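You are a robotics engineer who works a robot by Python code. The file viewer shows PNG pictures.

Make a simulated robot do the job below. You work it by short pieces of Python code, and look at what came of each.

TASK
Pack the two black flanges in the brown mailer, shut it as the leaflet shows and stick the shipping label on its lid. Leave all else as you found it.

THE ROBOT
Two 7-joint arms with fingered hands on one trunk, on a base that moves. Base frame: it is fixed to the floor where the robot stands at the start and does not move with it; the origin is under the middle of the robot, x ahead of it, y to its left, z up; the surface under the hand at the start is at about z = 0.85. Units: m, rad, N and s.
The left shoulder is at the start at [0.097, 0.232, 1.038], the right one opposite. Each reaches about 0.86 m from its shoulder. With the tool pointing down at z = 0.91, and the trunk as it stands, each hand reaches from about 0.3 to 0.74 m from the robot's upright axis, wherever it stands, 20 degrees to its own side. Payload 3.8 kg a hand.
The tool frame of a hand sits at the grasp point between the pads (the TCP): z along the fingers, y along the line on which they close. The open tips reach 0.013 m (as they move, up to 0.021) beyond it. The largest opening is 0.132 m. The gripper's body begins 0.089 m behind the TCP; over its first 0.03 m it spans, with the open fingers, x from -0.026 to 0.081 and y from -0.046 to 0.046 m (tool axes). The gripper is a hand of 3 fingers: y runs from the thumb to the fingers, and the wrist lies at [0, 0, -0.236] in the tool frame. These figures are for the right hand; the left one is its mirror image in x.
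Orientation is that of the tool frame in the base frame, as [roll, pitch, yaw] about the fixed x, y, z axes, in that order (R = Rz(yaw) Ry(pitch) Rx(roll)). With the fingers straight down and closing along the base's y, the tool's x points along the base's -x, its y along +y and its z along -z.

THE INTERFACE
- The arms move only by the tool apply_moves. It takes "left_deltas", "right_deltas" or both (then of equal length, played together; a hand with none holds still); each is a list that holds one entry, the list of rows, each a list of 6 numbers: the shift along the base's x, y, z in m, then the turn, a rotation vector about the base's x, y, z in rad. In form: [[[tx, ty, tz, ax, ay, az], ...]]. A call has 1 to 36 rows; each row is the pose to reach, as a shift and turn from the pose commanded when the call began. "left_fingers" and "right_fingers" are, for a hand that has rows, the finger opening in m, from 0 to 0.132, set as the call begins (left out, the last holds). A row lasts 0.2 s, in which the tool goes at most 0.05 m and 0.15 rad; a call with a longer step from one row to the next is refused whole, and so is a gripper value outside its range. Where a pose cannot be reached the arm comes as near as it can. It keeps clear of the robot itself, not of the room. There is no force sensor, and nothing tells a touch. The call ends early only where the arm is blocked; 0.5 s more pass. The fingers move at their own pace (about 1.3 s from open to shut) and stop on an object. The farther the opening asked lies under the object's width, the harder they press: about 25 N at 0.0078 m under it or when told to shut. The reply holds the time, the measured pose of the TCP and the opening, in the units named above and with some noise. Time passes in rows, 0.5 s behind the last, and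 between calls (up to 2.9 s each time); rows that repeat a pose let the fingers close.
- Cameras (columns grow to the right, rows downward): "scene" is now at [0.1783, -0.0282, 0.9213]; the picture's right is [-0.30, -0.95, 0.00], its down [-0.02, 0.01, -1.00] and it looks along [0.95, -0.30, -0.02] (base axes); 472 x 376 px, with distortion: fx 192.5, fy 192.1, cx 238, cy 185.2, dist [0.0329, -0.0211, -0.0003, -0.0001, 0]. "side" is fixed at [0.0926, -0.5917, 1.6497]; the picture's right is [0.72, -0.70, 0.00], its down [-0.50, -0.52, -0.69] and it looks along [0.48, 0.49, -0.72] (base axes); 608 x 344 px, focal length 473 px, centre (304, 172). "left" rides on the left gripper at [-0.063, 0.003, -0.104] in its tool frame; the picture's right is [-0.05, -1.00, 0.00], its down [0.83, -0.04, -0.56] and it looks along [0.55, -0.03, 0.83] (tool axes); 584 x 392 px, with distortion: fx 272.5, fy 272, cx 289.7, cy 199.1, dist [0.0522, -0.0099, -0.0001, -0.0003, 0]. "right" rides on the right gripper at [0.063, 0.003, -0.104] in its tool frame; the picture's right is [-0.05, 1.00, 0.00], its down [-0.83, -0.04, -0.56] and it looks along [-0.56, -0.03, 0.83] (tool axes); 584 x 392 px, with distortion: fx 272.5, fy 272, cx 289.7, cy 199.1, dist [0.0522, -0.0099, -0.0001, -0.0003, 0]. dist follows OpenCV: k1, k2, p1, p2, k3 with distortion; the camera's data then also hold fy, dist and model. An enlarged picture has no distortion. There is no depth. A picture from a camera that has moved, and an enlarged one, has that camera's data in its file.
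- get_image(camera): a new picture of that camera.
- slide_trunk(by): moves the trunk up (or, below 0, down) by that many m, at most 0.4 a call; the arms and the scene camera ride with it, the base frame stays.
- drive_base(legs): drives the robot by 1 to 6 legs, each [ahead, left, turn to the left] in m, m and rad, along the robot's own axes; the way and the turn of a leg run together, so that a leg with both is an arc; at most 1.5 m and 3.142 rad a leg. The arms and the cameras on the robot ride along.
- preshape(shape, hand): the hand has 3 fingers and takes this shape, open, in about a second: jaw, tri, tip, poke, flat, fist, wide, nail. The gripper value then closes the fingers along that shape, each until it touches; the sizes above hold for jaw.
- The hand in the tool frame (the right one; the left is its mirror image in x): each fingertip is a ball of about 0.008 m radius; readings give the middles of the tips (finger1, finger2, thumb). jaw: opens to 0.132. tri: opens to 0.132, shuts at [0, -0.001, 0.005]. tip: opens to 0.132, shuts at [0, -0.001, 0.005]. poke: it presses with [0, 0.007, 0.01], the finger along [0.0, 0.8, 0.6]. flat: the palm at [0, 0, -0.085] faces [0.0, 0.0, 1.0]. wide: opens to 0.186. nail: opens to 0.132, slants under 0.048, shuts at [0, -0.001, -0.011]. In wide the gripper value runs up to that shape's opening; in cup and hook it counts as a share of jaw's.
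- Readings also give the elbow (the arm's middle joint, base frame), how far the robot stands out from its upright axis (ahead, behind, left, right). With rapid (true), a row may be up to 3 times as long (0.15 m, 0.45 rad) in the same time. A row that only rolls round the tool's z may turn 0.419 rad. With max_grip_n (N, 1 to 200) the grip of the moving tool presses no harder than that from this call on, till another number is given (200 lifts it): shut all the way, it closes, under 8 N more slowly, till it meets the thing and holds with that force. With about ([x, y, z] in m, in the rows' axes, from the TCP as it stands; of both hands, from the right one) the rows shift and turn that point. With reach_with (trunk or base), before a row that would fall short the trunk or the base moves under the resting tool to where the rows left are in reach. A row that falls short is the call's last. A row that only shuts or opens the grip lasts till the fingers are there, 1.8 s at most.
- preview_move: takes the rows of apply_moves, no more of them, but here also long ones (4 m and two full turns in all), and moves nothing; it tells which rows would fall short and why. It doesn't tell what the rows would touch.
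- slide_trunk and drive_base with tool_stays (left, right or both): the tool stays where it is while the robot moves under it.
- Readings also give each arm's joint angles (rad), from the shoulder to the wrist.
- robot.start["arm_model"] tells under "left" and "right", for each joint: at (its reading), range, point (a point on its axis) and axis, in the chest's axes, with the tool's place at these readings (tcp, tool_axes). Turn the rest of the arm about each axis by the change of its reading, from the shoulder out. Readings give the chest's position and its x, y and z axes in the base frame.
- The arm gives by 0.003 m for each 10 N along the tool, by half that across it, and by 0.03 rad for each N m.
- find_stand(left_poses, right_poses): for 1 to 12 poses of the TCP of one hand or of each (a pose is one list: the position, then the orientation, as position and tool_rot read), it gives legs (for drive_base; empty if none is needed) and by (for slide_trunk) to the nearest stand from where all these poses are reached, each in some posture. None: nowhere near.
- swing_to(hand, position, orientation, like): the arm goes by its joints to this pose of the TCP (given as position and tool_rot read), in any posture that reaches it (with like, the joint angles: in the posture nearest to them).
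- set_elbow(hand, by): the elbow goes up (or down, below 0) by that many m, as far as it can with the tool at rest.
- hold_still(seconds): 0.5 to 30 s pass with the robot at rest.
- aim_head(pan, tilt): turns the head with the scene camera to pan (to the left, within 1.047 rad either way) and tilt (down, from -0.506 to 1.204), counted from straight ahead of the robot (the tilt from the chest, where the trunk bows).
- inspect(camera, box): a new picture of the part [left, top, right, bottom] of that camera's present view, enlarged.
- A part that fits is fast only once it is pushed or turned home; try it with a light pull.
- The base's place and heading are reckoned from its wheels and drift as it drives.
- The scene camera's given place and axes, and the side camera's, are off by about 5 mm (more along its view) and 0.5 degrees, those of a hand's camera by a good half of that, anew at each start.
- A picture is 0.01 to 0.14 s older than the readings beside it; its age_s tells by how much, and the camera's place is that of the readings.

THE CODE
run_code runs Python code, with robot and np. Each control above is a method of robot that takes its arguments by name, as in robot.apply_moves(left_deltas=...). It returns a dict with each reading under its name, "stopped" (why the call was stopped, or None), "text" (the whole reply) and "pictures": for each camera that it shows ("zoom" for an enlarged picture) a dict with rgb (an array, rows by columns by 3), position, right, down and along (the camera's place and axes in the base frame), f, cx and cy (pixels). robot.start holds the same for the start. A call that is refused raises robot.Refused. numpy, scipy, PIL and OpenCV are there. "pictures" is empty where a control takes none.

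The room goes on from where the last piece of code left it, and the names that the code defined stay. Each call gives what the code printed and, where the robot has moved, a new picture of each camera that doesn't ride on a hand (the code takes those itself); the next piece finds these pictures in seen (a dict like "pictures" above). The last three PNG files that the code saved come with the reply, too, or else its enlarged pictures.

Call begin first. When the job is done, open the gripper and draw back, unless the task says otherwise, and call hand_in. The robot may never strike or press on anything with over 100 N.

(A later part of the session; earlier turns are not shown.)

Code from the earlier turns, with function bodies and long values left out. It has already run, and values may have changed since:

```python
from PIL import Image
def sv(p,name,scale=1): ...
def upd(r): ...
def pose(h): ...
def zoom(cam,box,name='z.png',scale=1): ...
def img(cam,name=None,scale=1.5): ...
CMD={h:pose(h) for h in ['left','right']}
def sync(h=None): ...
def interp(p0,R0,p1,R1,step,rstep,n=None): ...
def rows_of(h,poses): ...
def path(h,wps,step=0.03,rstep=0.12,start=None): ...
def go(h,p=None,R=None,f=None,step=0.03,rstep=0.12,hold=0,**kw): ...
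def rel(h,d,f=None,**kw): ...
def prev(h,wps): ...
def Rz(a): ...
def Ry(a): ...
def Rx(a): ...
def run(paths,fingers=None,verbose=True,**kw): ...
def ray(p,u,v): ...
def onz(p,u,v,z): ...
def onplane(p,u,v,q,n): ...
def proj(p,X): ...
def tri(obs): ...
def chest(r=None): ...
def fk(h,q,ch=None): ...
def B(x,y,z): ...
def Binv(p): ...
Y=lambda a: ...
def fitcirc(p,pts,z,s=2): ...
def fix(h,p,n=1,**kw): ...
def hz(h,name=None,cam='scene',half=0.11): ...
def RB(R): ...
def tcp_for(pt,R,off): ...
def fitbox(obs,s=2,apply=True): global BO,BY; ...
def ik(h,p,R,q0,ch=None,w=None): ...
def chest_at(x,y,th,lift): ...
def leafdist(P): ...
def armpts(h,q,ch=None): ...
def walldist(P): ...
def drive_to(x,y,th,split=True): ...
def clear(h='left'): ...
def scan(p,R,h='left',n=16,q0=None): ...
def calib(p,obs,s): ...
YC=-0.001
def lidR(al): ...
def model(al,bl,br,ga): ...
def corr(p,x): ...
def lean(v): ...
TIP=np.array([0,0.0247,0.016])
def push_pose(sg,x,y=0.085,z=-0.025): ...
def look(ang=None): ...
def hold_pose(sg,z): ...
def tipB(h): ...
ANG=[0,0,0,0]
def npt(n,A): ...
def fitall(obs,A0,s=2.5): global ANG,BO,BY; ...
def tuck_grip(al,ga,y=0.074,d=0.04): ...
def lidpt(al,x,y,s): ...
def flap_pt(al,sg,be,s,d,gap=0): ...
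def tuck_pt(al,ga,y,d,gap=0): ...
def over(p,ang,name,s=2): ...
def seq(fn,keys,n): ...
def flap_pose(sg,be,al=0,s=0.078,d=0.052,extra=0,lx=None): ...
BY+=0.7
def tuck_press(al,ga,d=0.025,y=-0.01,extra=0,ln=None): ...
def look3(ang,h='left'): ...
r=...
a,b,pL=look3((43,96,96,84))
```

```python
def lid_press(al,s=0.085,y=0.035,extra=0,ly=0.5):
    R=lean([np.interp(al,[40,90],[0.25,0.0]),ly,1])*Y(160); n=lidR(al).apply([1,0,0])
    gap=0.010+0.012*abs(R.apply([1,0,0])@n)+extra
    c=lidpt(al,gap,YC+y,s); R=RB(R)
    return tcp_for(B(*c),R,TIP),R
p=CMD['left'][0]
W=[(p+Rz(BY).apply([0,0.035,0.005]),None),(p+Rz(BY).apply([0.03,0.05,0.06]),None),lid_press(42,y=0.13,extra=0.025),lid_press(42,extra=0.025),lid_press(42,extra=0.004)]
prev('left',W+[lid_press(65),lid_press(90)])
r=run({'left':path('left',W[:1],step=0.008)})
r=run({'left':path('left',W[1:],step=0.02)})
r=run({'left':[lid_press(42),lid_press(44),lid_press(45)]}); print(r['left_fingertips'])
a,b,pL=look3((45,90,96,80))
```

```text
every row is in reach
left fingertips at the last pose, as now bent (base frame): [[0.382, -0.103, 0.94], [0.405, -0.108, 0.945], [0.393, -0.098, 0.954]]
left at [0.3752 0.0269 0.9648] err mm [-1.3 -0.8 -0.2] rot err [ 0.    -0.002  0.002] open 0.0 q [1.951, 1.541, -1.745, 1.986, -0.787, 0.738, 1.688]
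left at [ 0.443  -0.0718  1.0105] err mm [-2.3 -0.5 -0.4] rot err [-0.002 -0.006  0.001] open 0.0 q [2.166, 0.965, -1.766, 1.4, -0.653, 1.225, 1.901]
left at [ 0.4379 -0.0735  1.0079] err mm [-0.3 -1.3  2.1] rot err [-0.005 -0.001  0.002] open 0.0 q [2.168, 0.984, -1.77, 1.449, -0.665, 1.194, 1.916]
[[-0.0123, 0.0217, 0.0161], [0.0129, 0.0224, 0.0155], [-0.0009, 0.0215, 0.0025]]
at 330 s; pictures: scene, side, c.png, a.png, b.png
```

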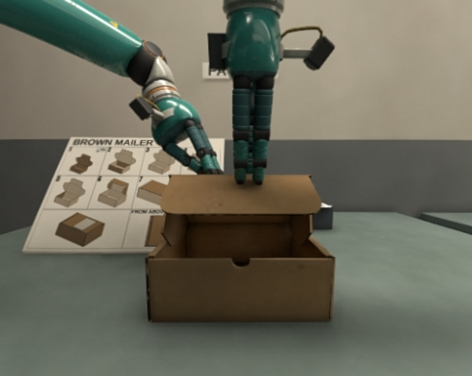

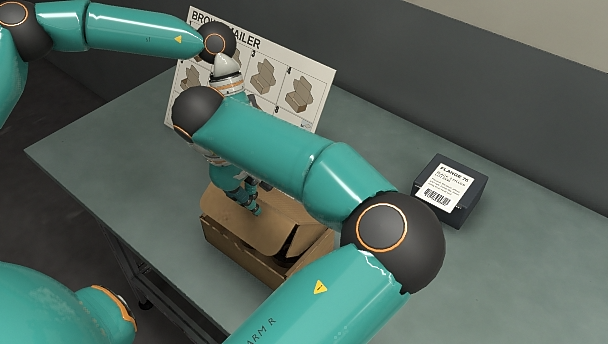

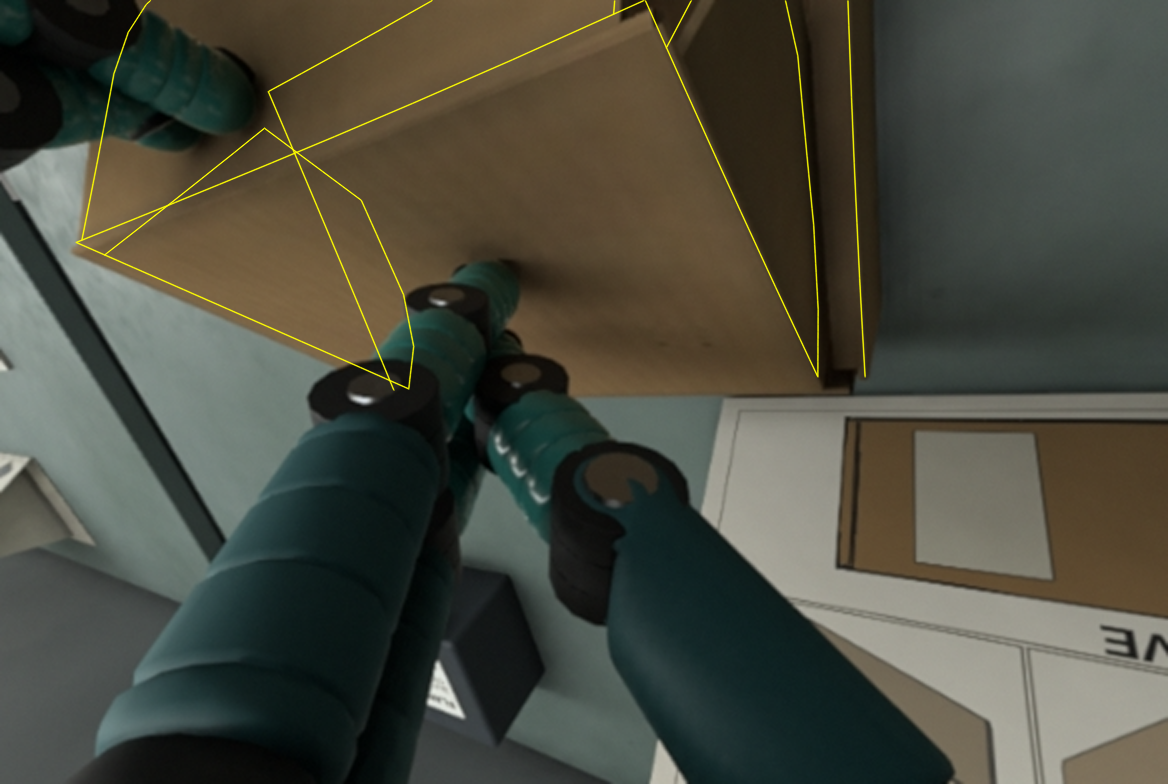

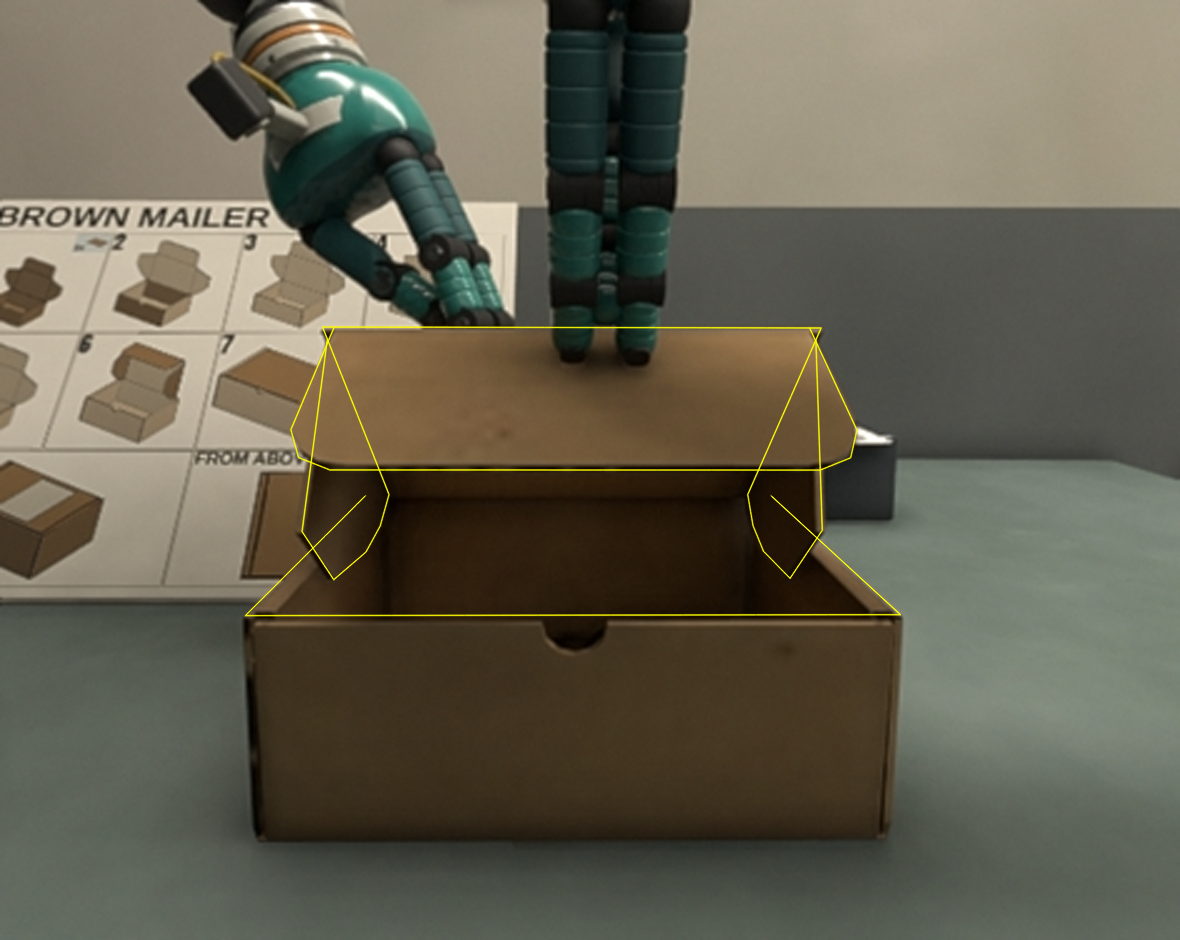

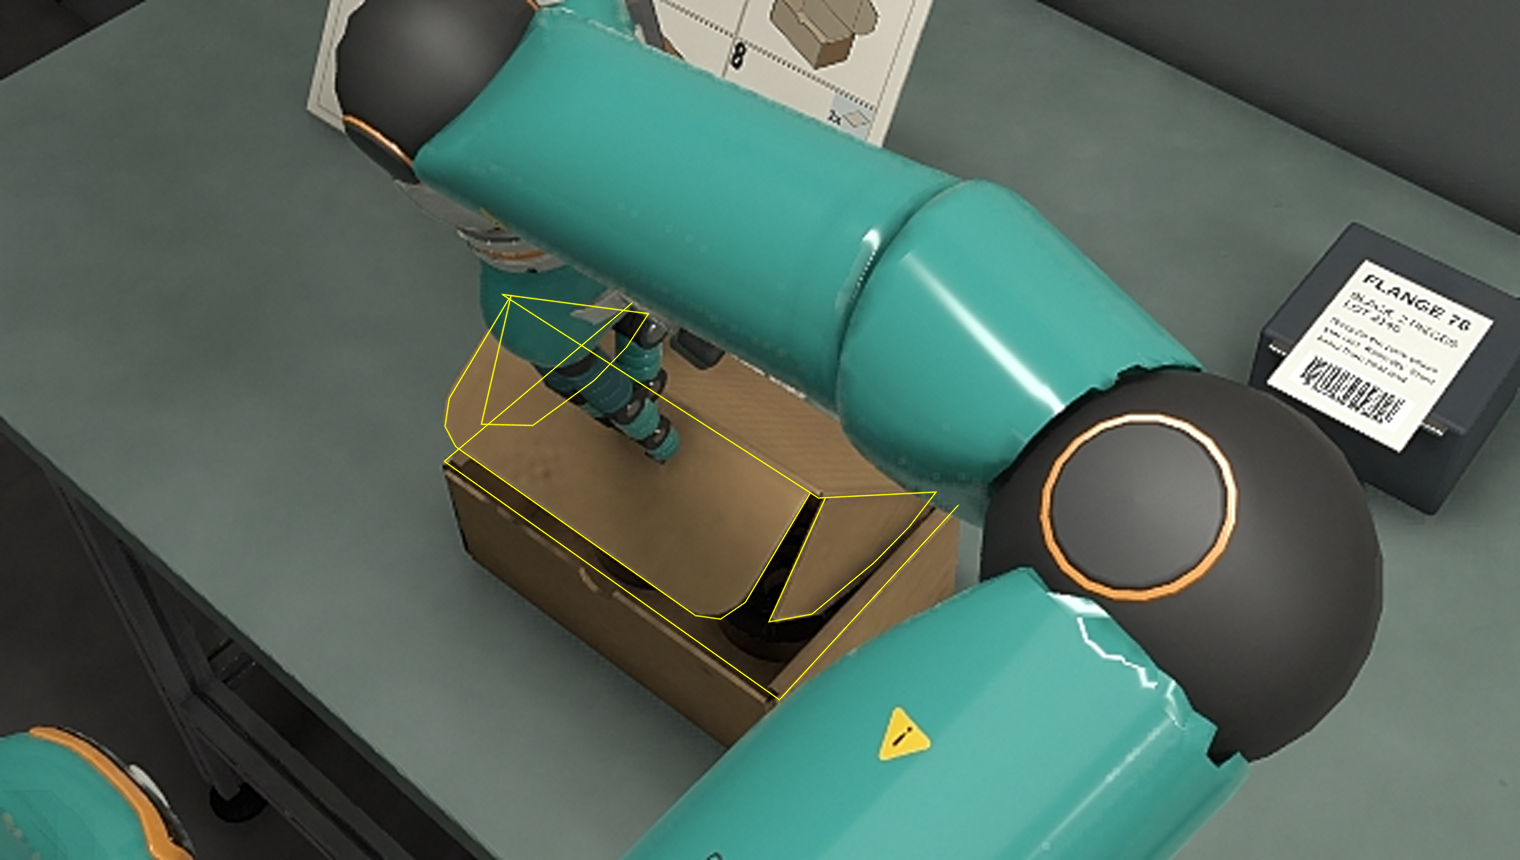

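```python
r=run({'right':seq(lambda al,ga:tuck_press(al,ga),[(41,94),(47,88)],4),'left':seq(lambda al:lid_press(al),[(45,),(51,)],4)})
r=run({'right':path('right',[tuck_press(50,67,extra=0.003,ln=28),tuck_press(50,67,d=0.04,extra=0.003,ln=32)],step=0.005,rstep=0.04)})
r=run({'right':seq(lambda ga,ln:tuck_press(50,ga,d=0.04,ln=ln),[(67,32),(100,38)],7)}); print(r['right_fingertips'])
a,b,pR=look3((50,89,96,95),'right')
```

```text
right at [ 0.3792 -0.1539  1.0364] err mm [-1.1 -0.5  0.8] rot err [-0.001  0.     0.   ] open 0.0 q [2.269, 0.834, -1.468, 2.032, -1.571, 1.431, 1.677]
left at [ 0.4288 -0.075   1.0013] err mm [-1.5 -1.7  1.2] rot err [ 0.004 -0.002 -0.002] open 0.0 q [2.176, 1.014, -1.782, 1.525, -0.696, 1.134, 1.944]
right at [ 0.3551 -0.1571  1.0385] err mm [-0.5 -0.3  1.7] rot err [-0.002 -0.002 -0.001] open 0.0 q [2.311, 0.822, -1.484, 2.213, -1.712, 1.466, 1.895]
right at [ 0.3648 -0.1554  1.0171] err mm [-0.4  0.1  2.6] rot err [-0.005  0.005  0.003] open 0.0 q [2.279, 0.782, -1.543, 2.262, -1.883, 1.482, 1.998]
[[0.012, 0.0229, 0.0161], [-0.0123, 0.0218, 0.0167], [-0.0002, 0.0204, 0.002]]
at 335 s; pictures: scene, side, c.png, a.png, b.png
```

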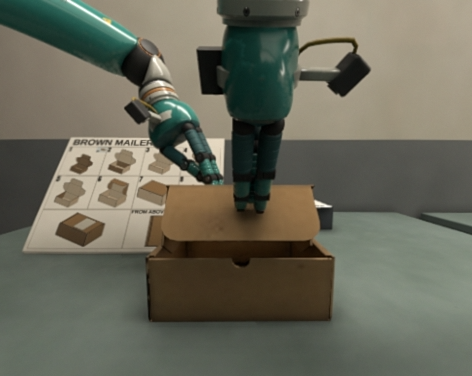

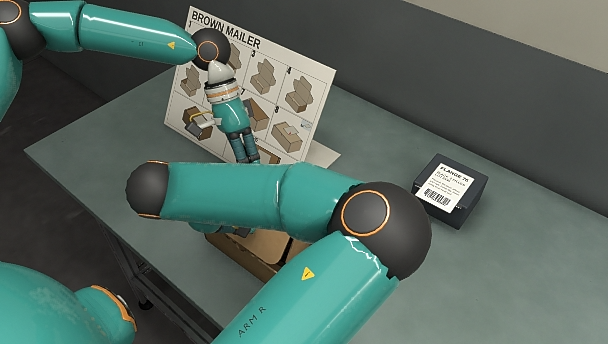

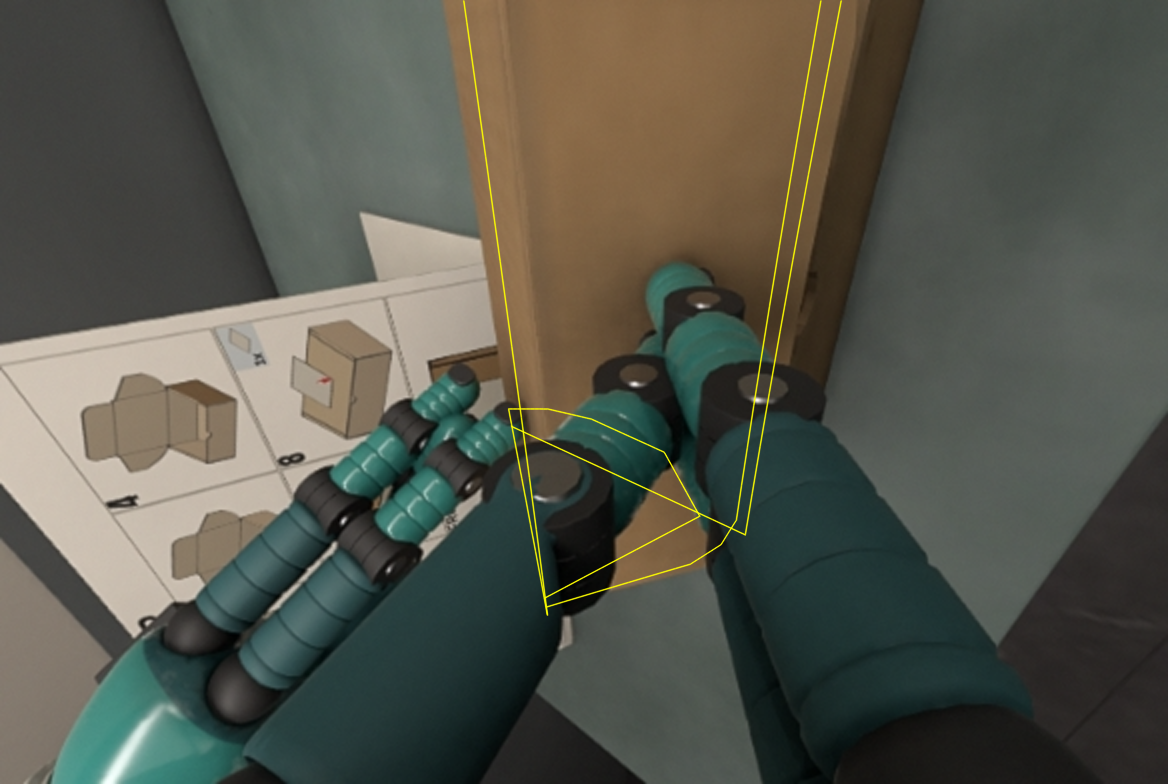

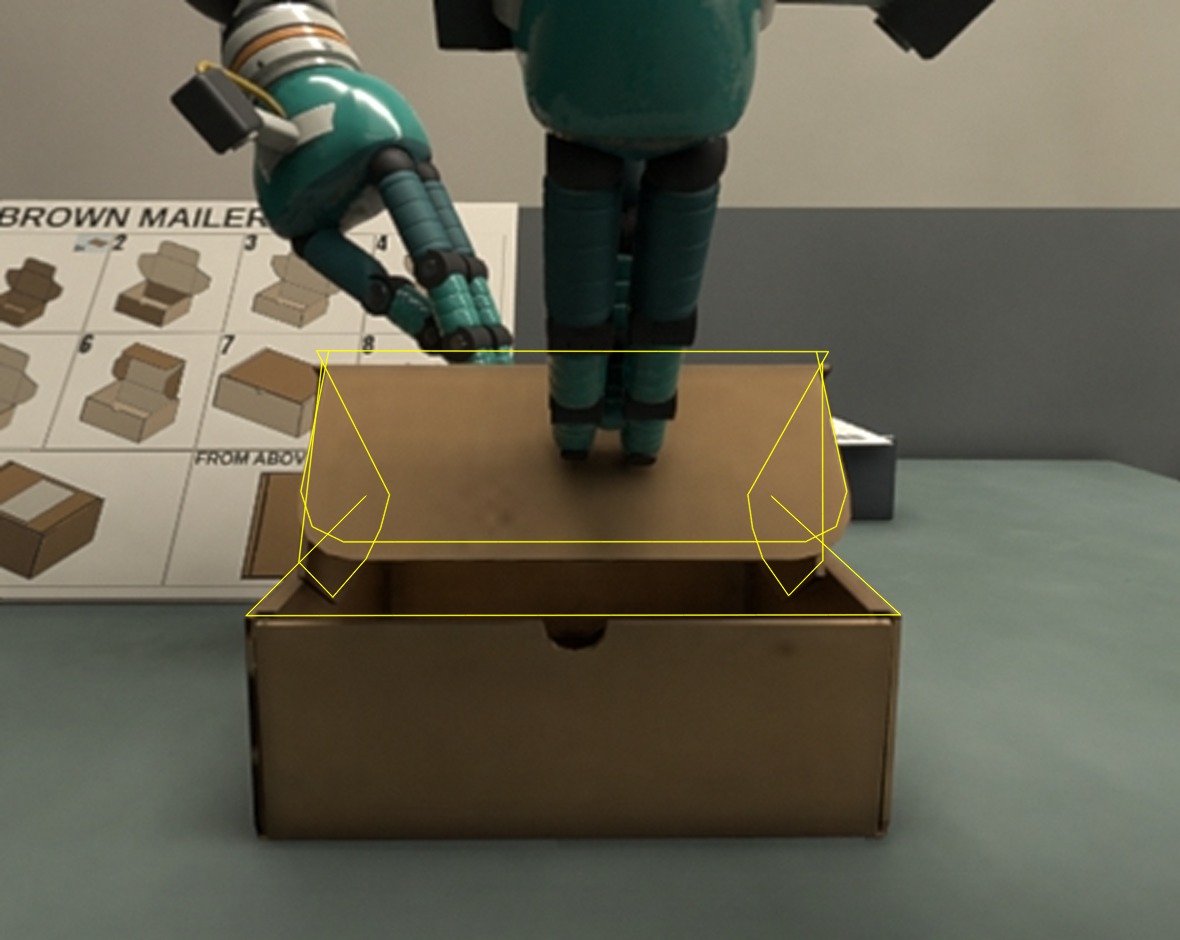

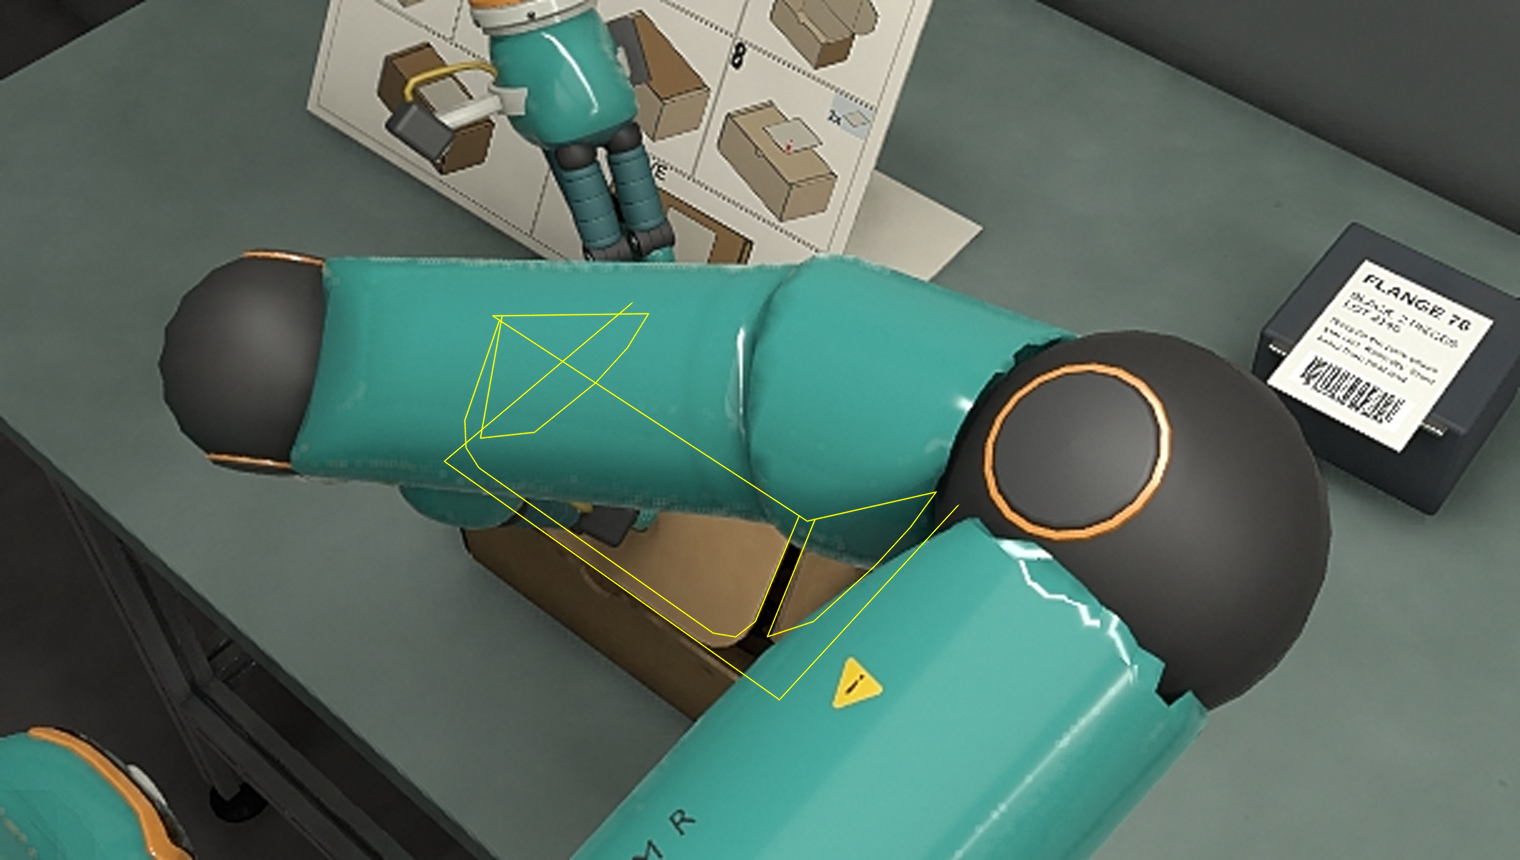

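```python
fitall([(a,'FLo',245,616),(a,'FRo',901,616),(a,'FLb',255,837),(a,'FRb',889,835),(a,'lidTR',831,368),(a,'lidTL',317,366),(a,'tuckM',574,559),(a,'tuckR',838,544),(a,'tuckL',312,543)],[54,89,96,90])
print(tipB('right'),tipB('left'), tuck_pt(ANG[0],ANG[3],0,0.072), tuck_pt(ANG[0],ANG[3],0,0))
```

```text
box [ 0.4829 -0.1286  7.6999] ang [52.6 89.  96.  93.5] res [ 0.7 -0.7 -0.3 -0.6  0.6 -0.1 -0.1  0.3  0.3 -1.4 -1.2 -1.   0.4  0.5
  0.2  0.3 -0.8  0.6]
[-0.13041562 -0.01093357  0.0583398 ] [-0.05743765  0.03384618  0.06836599] [-0.14401893 -0.001       0.020439  ] [-0.10384897 -0.001       0.08019161]
at 335 s; pictures: none, as the robot has not moved
```

```python
r=run({'left':seq(lambda al:lid_press(al),[(51,),(55,),(56,)],6),'right':seq(lambda al,ga,d,ln:tuck_press(al,ga,d=d,ln=ln,extra=-0.001),[(50,99,0.04,38),(53,107,0.036,39),(53.5,117,0.035,40)],6)}); print(r['right_fingertips'],r['left_fingertips'])
print(tipB('right'),tipB('left'))
a,b,pR=look3((54,89,96,110),'right')
```

```text
left at [ 0.4229 -0.076   0.9969] err mm [-1.9 -1.7  2.1] rot err [-0.001  0.    -0.001] open 0.0 q [2.187, 1.038, -1.789, 1.585, -0.719, 1.091, 1.969]
right at [ 0.3698 -0.1554  1.0045] err mm [-3.5 -0.9 -0.3] rot err [-0.004  0.005 -0.001] open 0.0 q [2.281, 0.761, -1.588, 2.271, -1.948, 1.48, 2.044]
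[[0.0117, 0.023, 0.0163], [-0.012, 0.0232, 0.0155], [-0.0004, 0.022, 0.0015]] [[-0.0123, 0.0217, 0.0161], [0.0129, 0.0224, 0.0155], [-0.0009, 0.0215, 0.0025]]
[-0.12448426 -0.01150891  0.04541483] [-0.06238793  0.03256696  0.06330736]
at 337 s; pictures: scene, side, c.png, a.png, b.png
```

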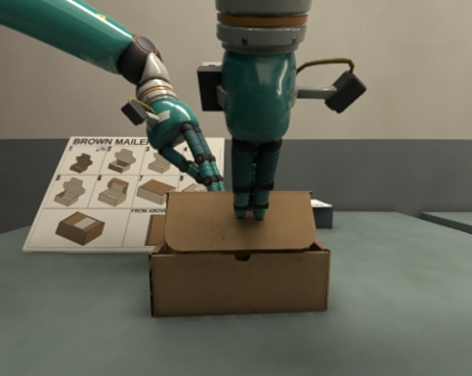

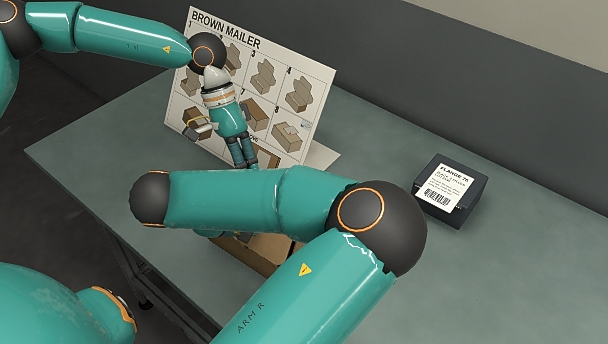

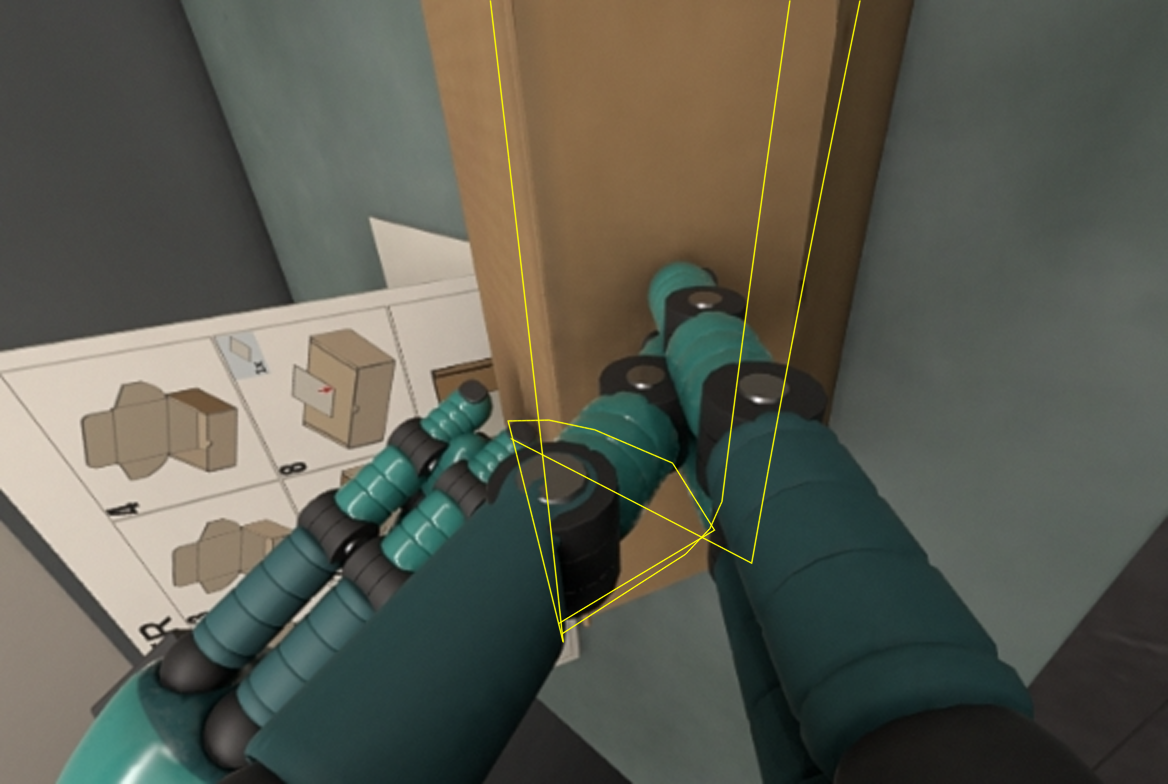

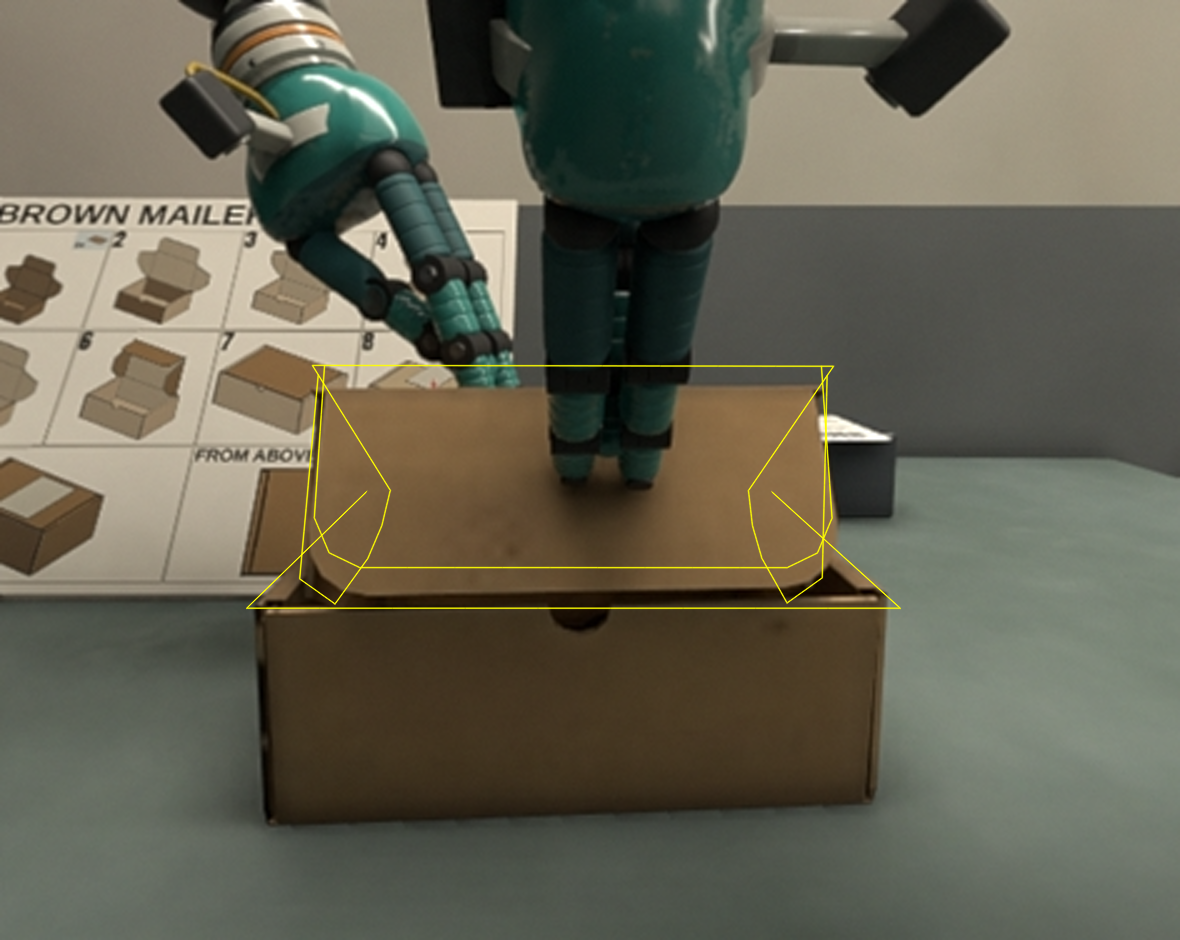

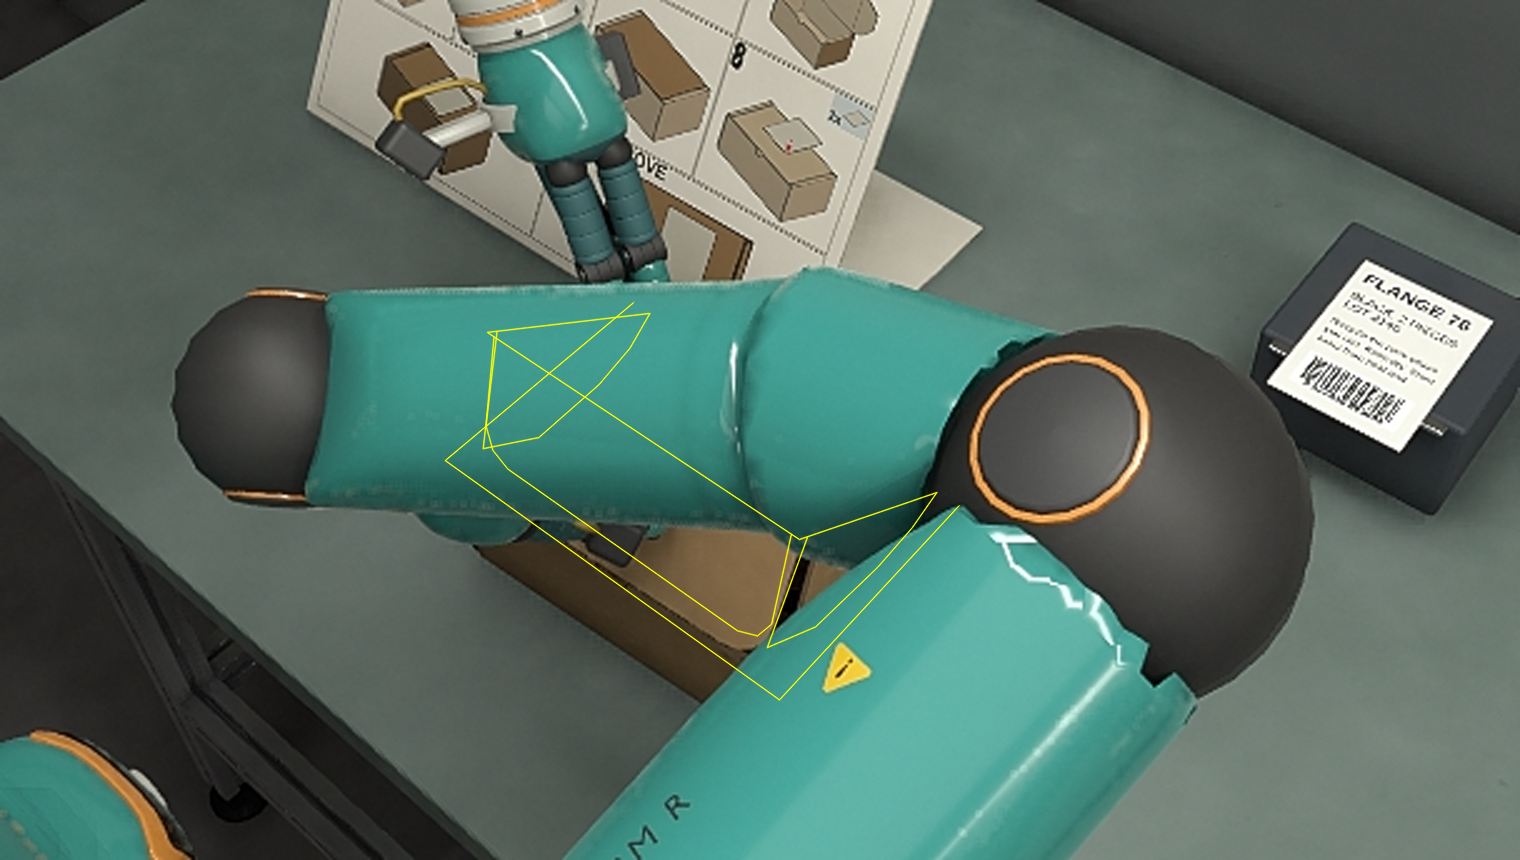

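```python
fitall([(a,'FLo',254,608),(a,'FRo',886,597),(a,'FLb',264,824),(a,'FRb',876,803),(a,'lidTR',821,387),(a,'lidTL',316,391),(a,'tuckM',574,592),(a,'tuckR',826,575),(a,'tuckL',320,582)],[59,89,96,94])
def tuck_state(tip,al,ga):
    c=tuck_pt(al,ga,0,0); u=(tuck_pt(al,ga,0,1)-c); n=(tuck_pt(al,ga,0,0,1)-c); return (tip-c)@u,(tip-c)@n
print(tipB('right'),tipB('left'),tuck_state(tipB('right'),ANG[0],ANG[3]),tuck_pt(ANG[0],ANG[3],0,0.072))
print('leaflet',Binv([0.531,-0.084,0.85]),Binv([0.481,0.338,0.85]))
def back_pose(x,z=-0.025,y=-0.005):
    R=RB(lean([0.1,0.3,1])*Y(165)); return tcp_for(B(x,y,z),R,TIP),R
prev('left',[back_pose(0.0,z=0.08,y=0.02),back_pose(0.032,z=0.03),back_pose(0.032),back_pose(0.022)])
pL=img('left'); over(pL,ANG,'c.png',2)
```

```text
box [ 0.4895 -0.1232  9.9743] ang [58.7 89.  96.  96. ] res [-0.2 -1.7 -0.1 -1.7 -0.4 -0.2 -0.3  0.5  2.2  0.5 -2.3 -0.3  1.3  0.2
 -0.3 -0.8  0.  -0.3]
[-0.132216   -0.01073631  0.04541483] [-0.06841946  0.03084057  0.06330736] (np.float64(0.029554412647338615), np.float64(0.008604305445657576)) [-0.14251206 -0.001       0.00334759]
leaflet [ 0.04770312  0.03139377 -0.081     ] [ 0.07155178  0.4556758  -0.081     ]
every row is in reach
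left fingertips at the last pose, as now bent (base frame): [[0.499, -0.122, 0.906], [0.523, -0.125, 0.906], [0.511, -0.118, 0.919]]
at 337 s; pictures: scene, side, left.png, c.png
```

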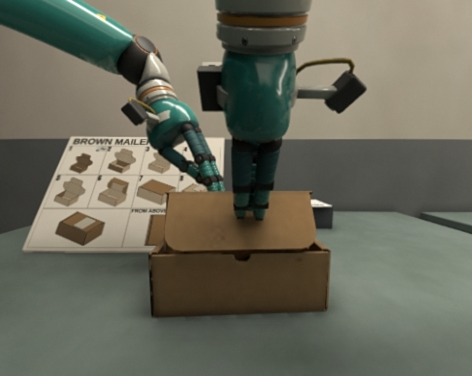

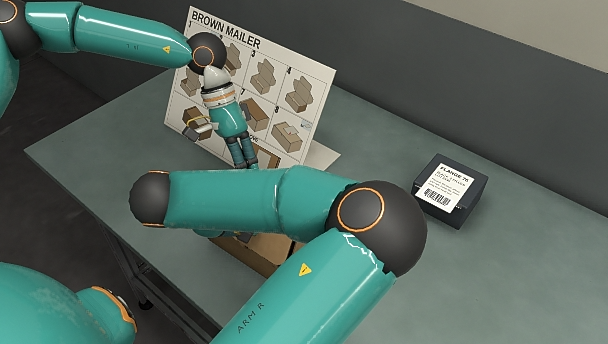

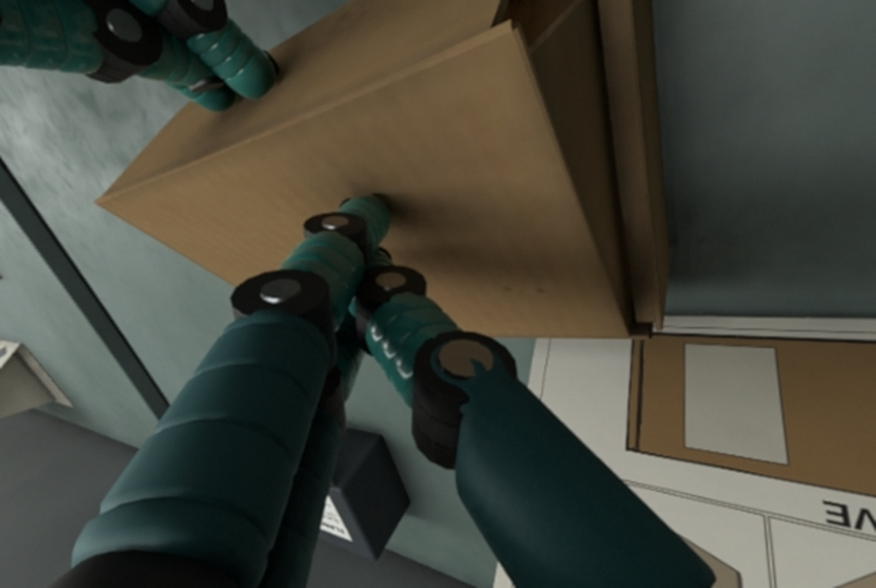

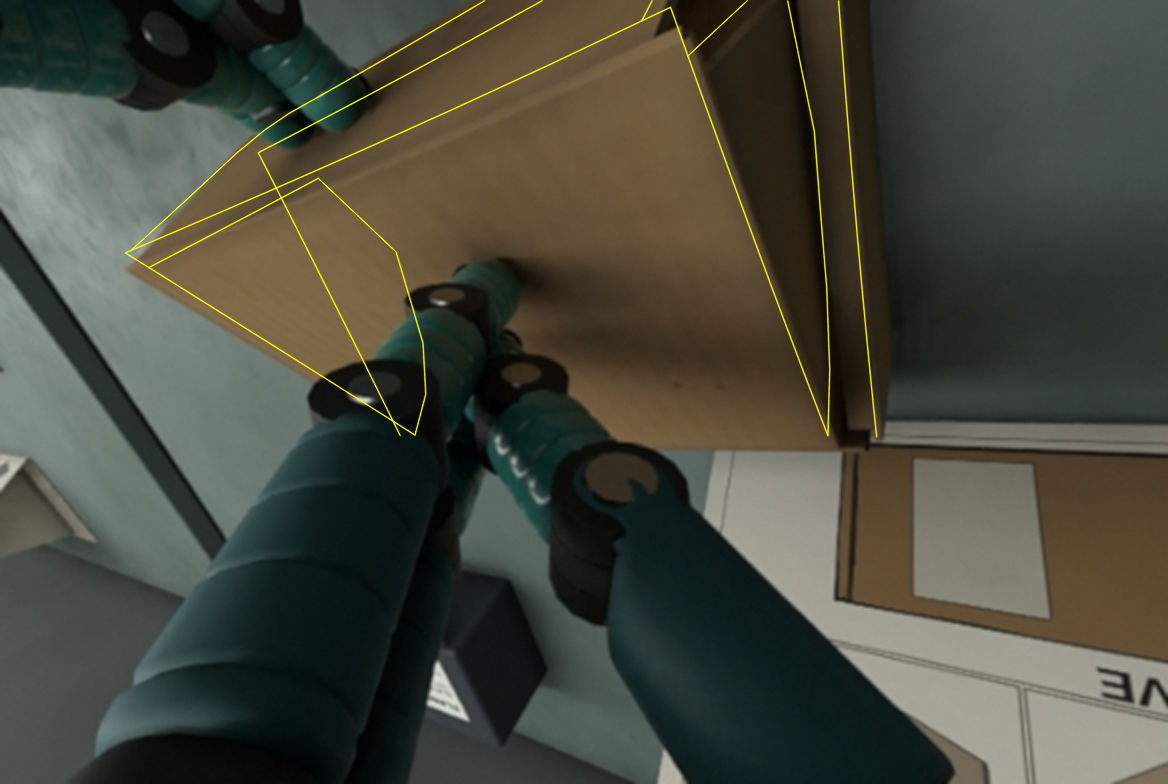

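```python
p=CMD['left'][0]
r=run({'left':path('left',[(p+[0.008,0,0.015],None)],step=0.004),'right':interp(*CMD['right'],*tuck_press(53,96,d=0.030,ln=38,extra=-0.002),1,1,n=5)})
r=run({'left':path('left',[back_pose(0.0,z=0.08,y=0.02),back_pose(0.034,z=0.04),back_pose(0.034)],step=0.015)})
print(tipB('right'),tipB('left'))
a,b,pL=look3((53,89,96,95))
```

```text
left at [ 0.4304 -0.0755  1.01  ] err mm [-2.4 -1.2  0.2] rot err [ 0.002  0.002 -0.003] open 0.0 q [2.201, 1.023, -1.775, 1.538, -0.705, 1.134, 1.96]
right at [ 0.3739 -0.1534  1.0189] err mm [-1.3  1.   1.7] rot err [-0.001  0.001 -0.001] open 0.0 q [2.288, 0.81, -1.555, 2.251, -1.894, 1.44, 1.943]
left at [ 0.5248 -0.0965  0.9134] err mm [-1.7 -2.5 -0.4] rot err [-0.003 -0.004 -0.003] open 0.0 q [2.072, 0.641, -1.843, 1.033, -0.803, 1.166, 1.976]
[-0.12868429 -0.0096635   0.06000073] [ 0.03180645 -0.00719324 -0.0253416 ]
at 341 s; pictures: scene, side, c.png, a.png, b.png
```

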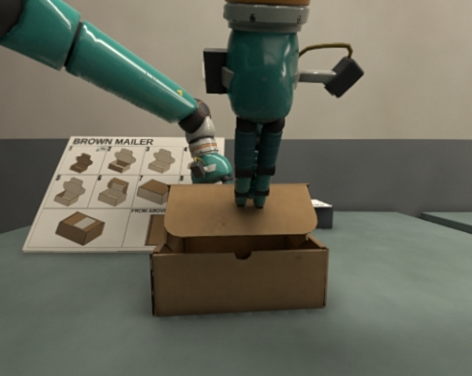

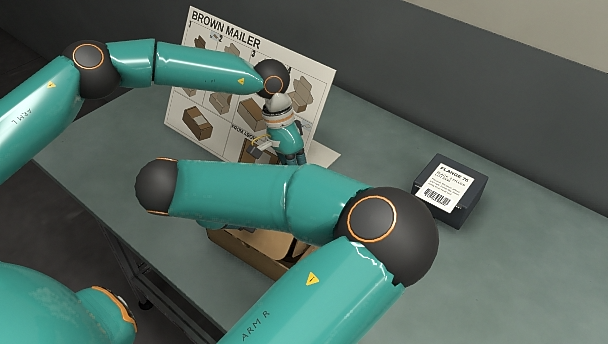

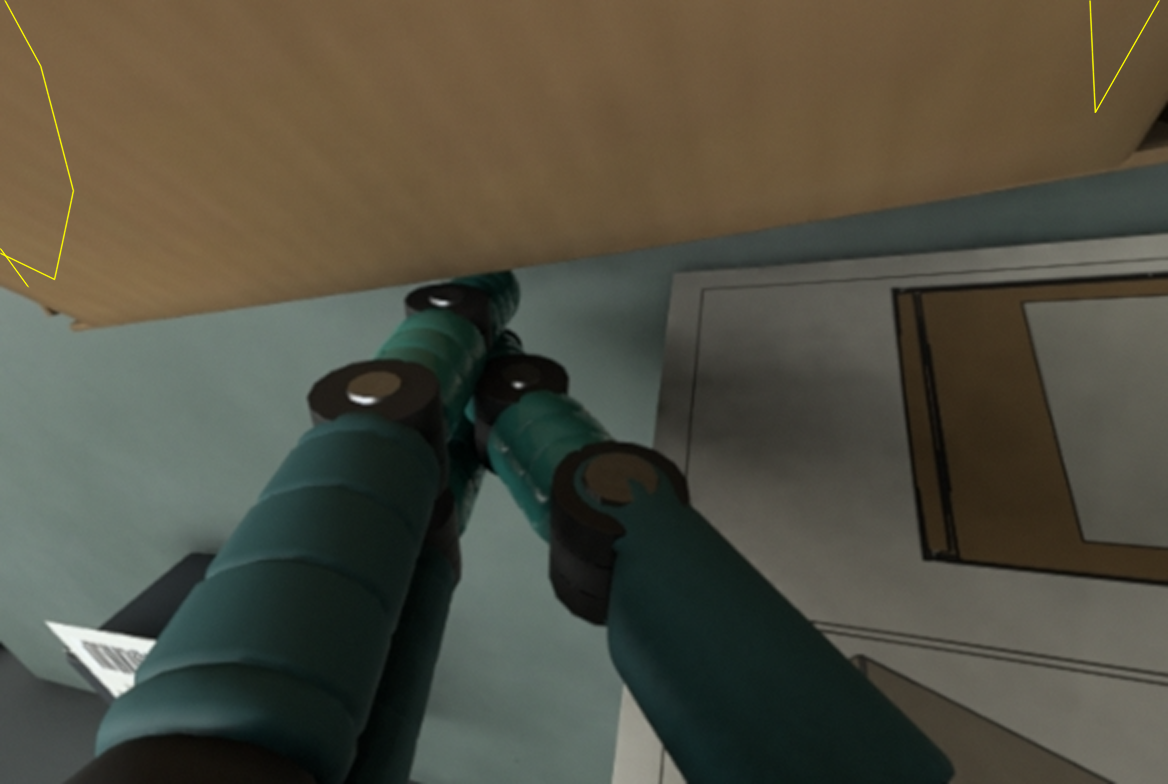

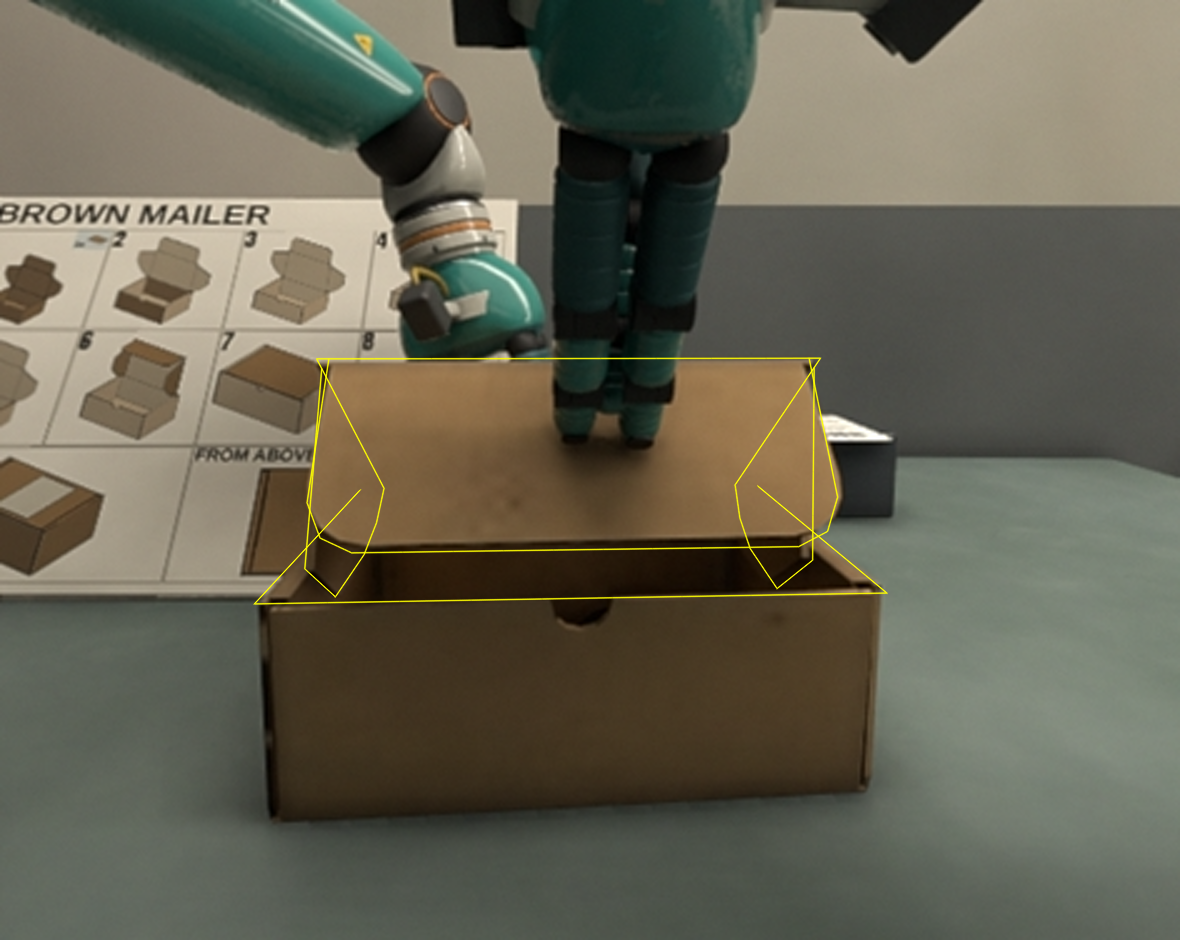

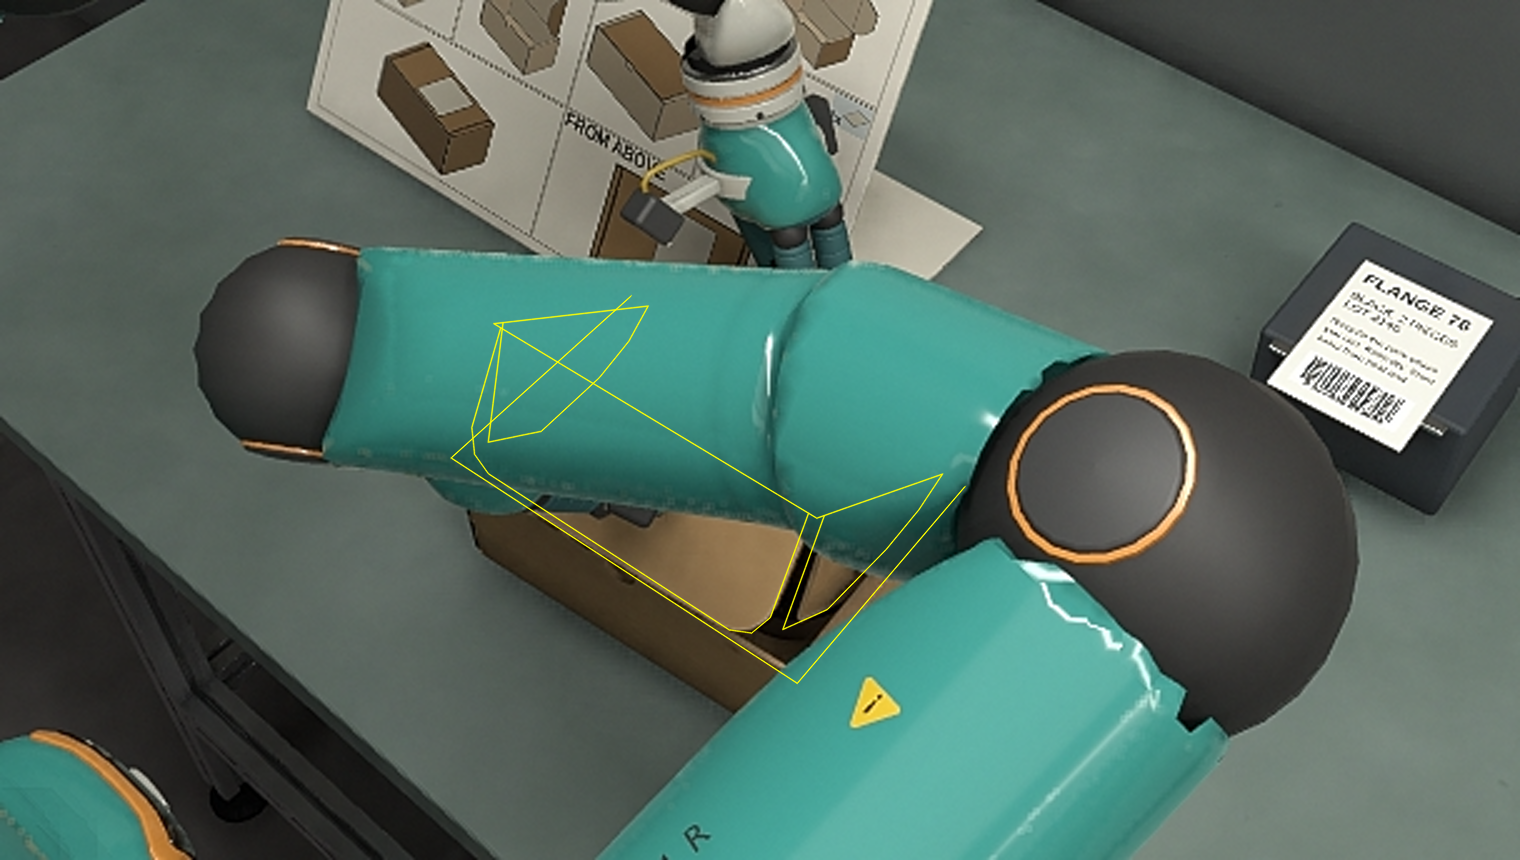

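```python
HX=0.004
fitall([(a,'FLo',258,604),(a,'FRo',880,591),(a,'FLb',268,821),(a,'FRb',869,790),(a,'lidTR',816,363),(a,'lidTL',320,364),(a,'tuckM',575,541),(a,'tuckR',832,524),(a,'tuckL',318,533)],[54,89,96,90])
print(tipB('right'),tipB('left'),tuck_state(tipB('right'),ANG[0],ANG[3]),tuck_pt(ANG[0],ANG[3],0,0.072))
for u,v in [(80,329),(600,258),(1122,166)]: print('hinge',Binv(onz(pL,u/2,v/2,0.933)))
print('leaflet corner',Binv(onz(pL,675/2,273/2,0.853)))
```

```text
box [ 0.4925 -0.121  10.8324] ang [54.3 89.  96.  85.8] res [-0.3 -1.1  0.2 -1.8 -0.5 -0.6  0.5  1.6 -1.2 -0.3 -0.4 -0.1  2.2  0.6
 -0.4 -0.2 -0.4 -0.1]
[-0.13219173 -0.0093043   0.06000073] [ 0.02831801 -0.00923788 -0.0253416 ] (np.float64(0.0317758467080239), np.float64(0.011278049860113663)) [-0.14938708 -0.001       0.02192847]
hinge [ 0.00801083 -0.09855053  0.002     ]
hinge [0.00667427 0.03484274 0.002     ]
hinge [0.00488972 0.09655707 0.002     ]
leaflet corner [ 0.03498003  0.03014816 -0.078     ]
at 341 s; pictures: none, as the robot has not moved
```

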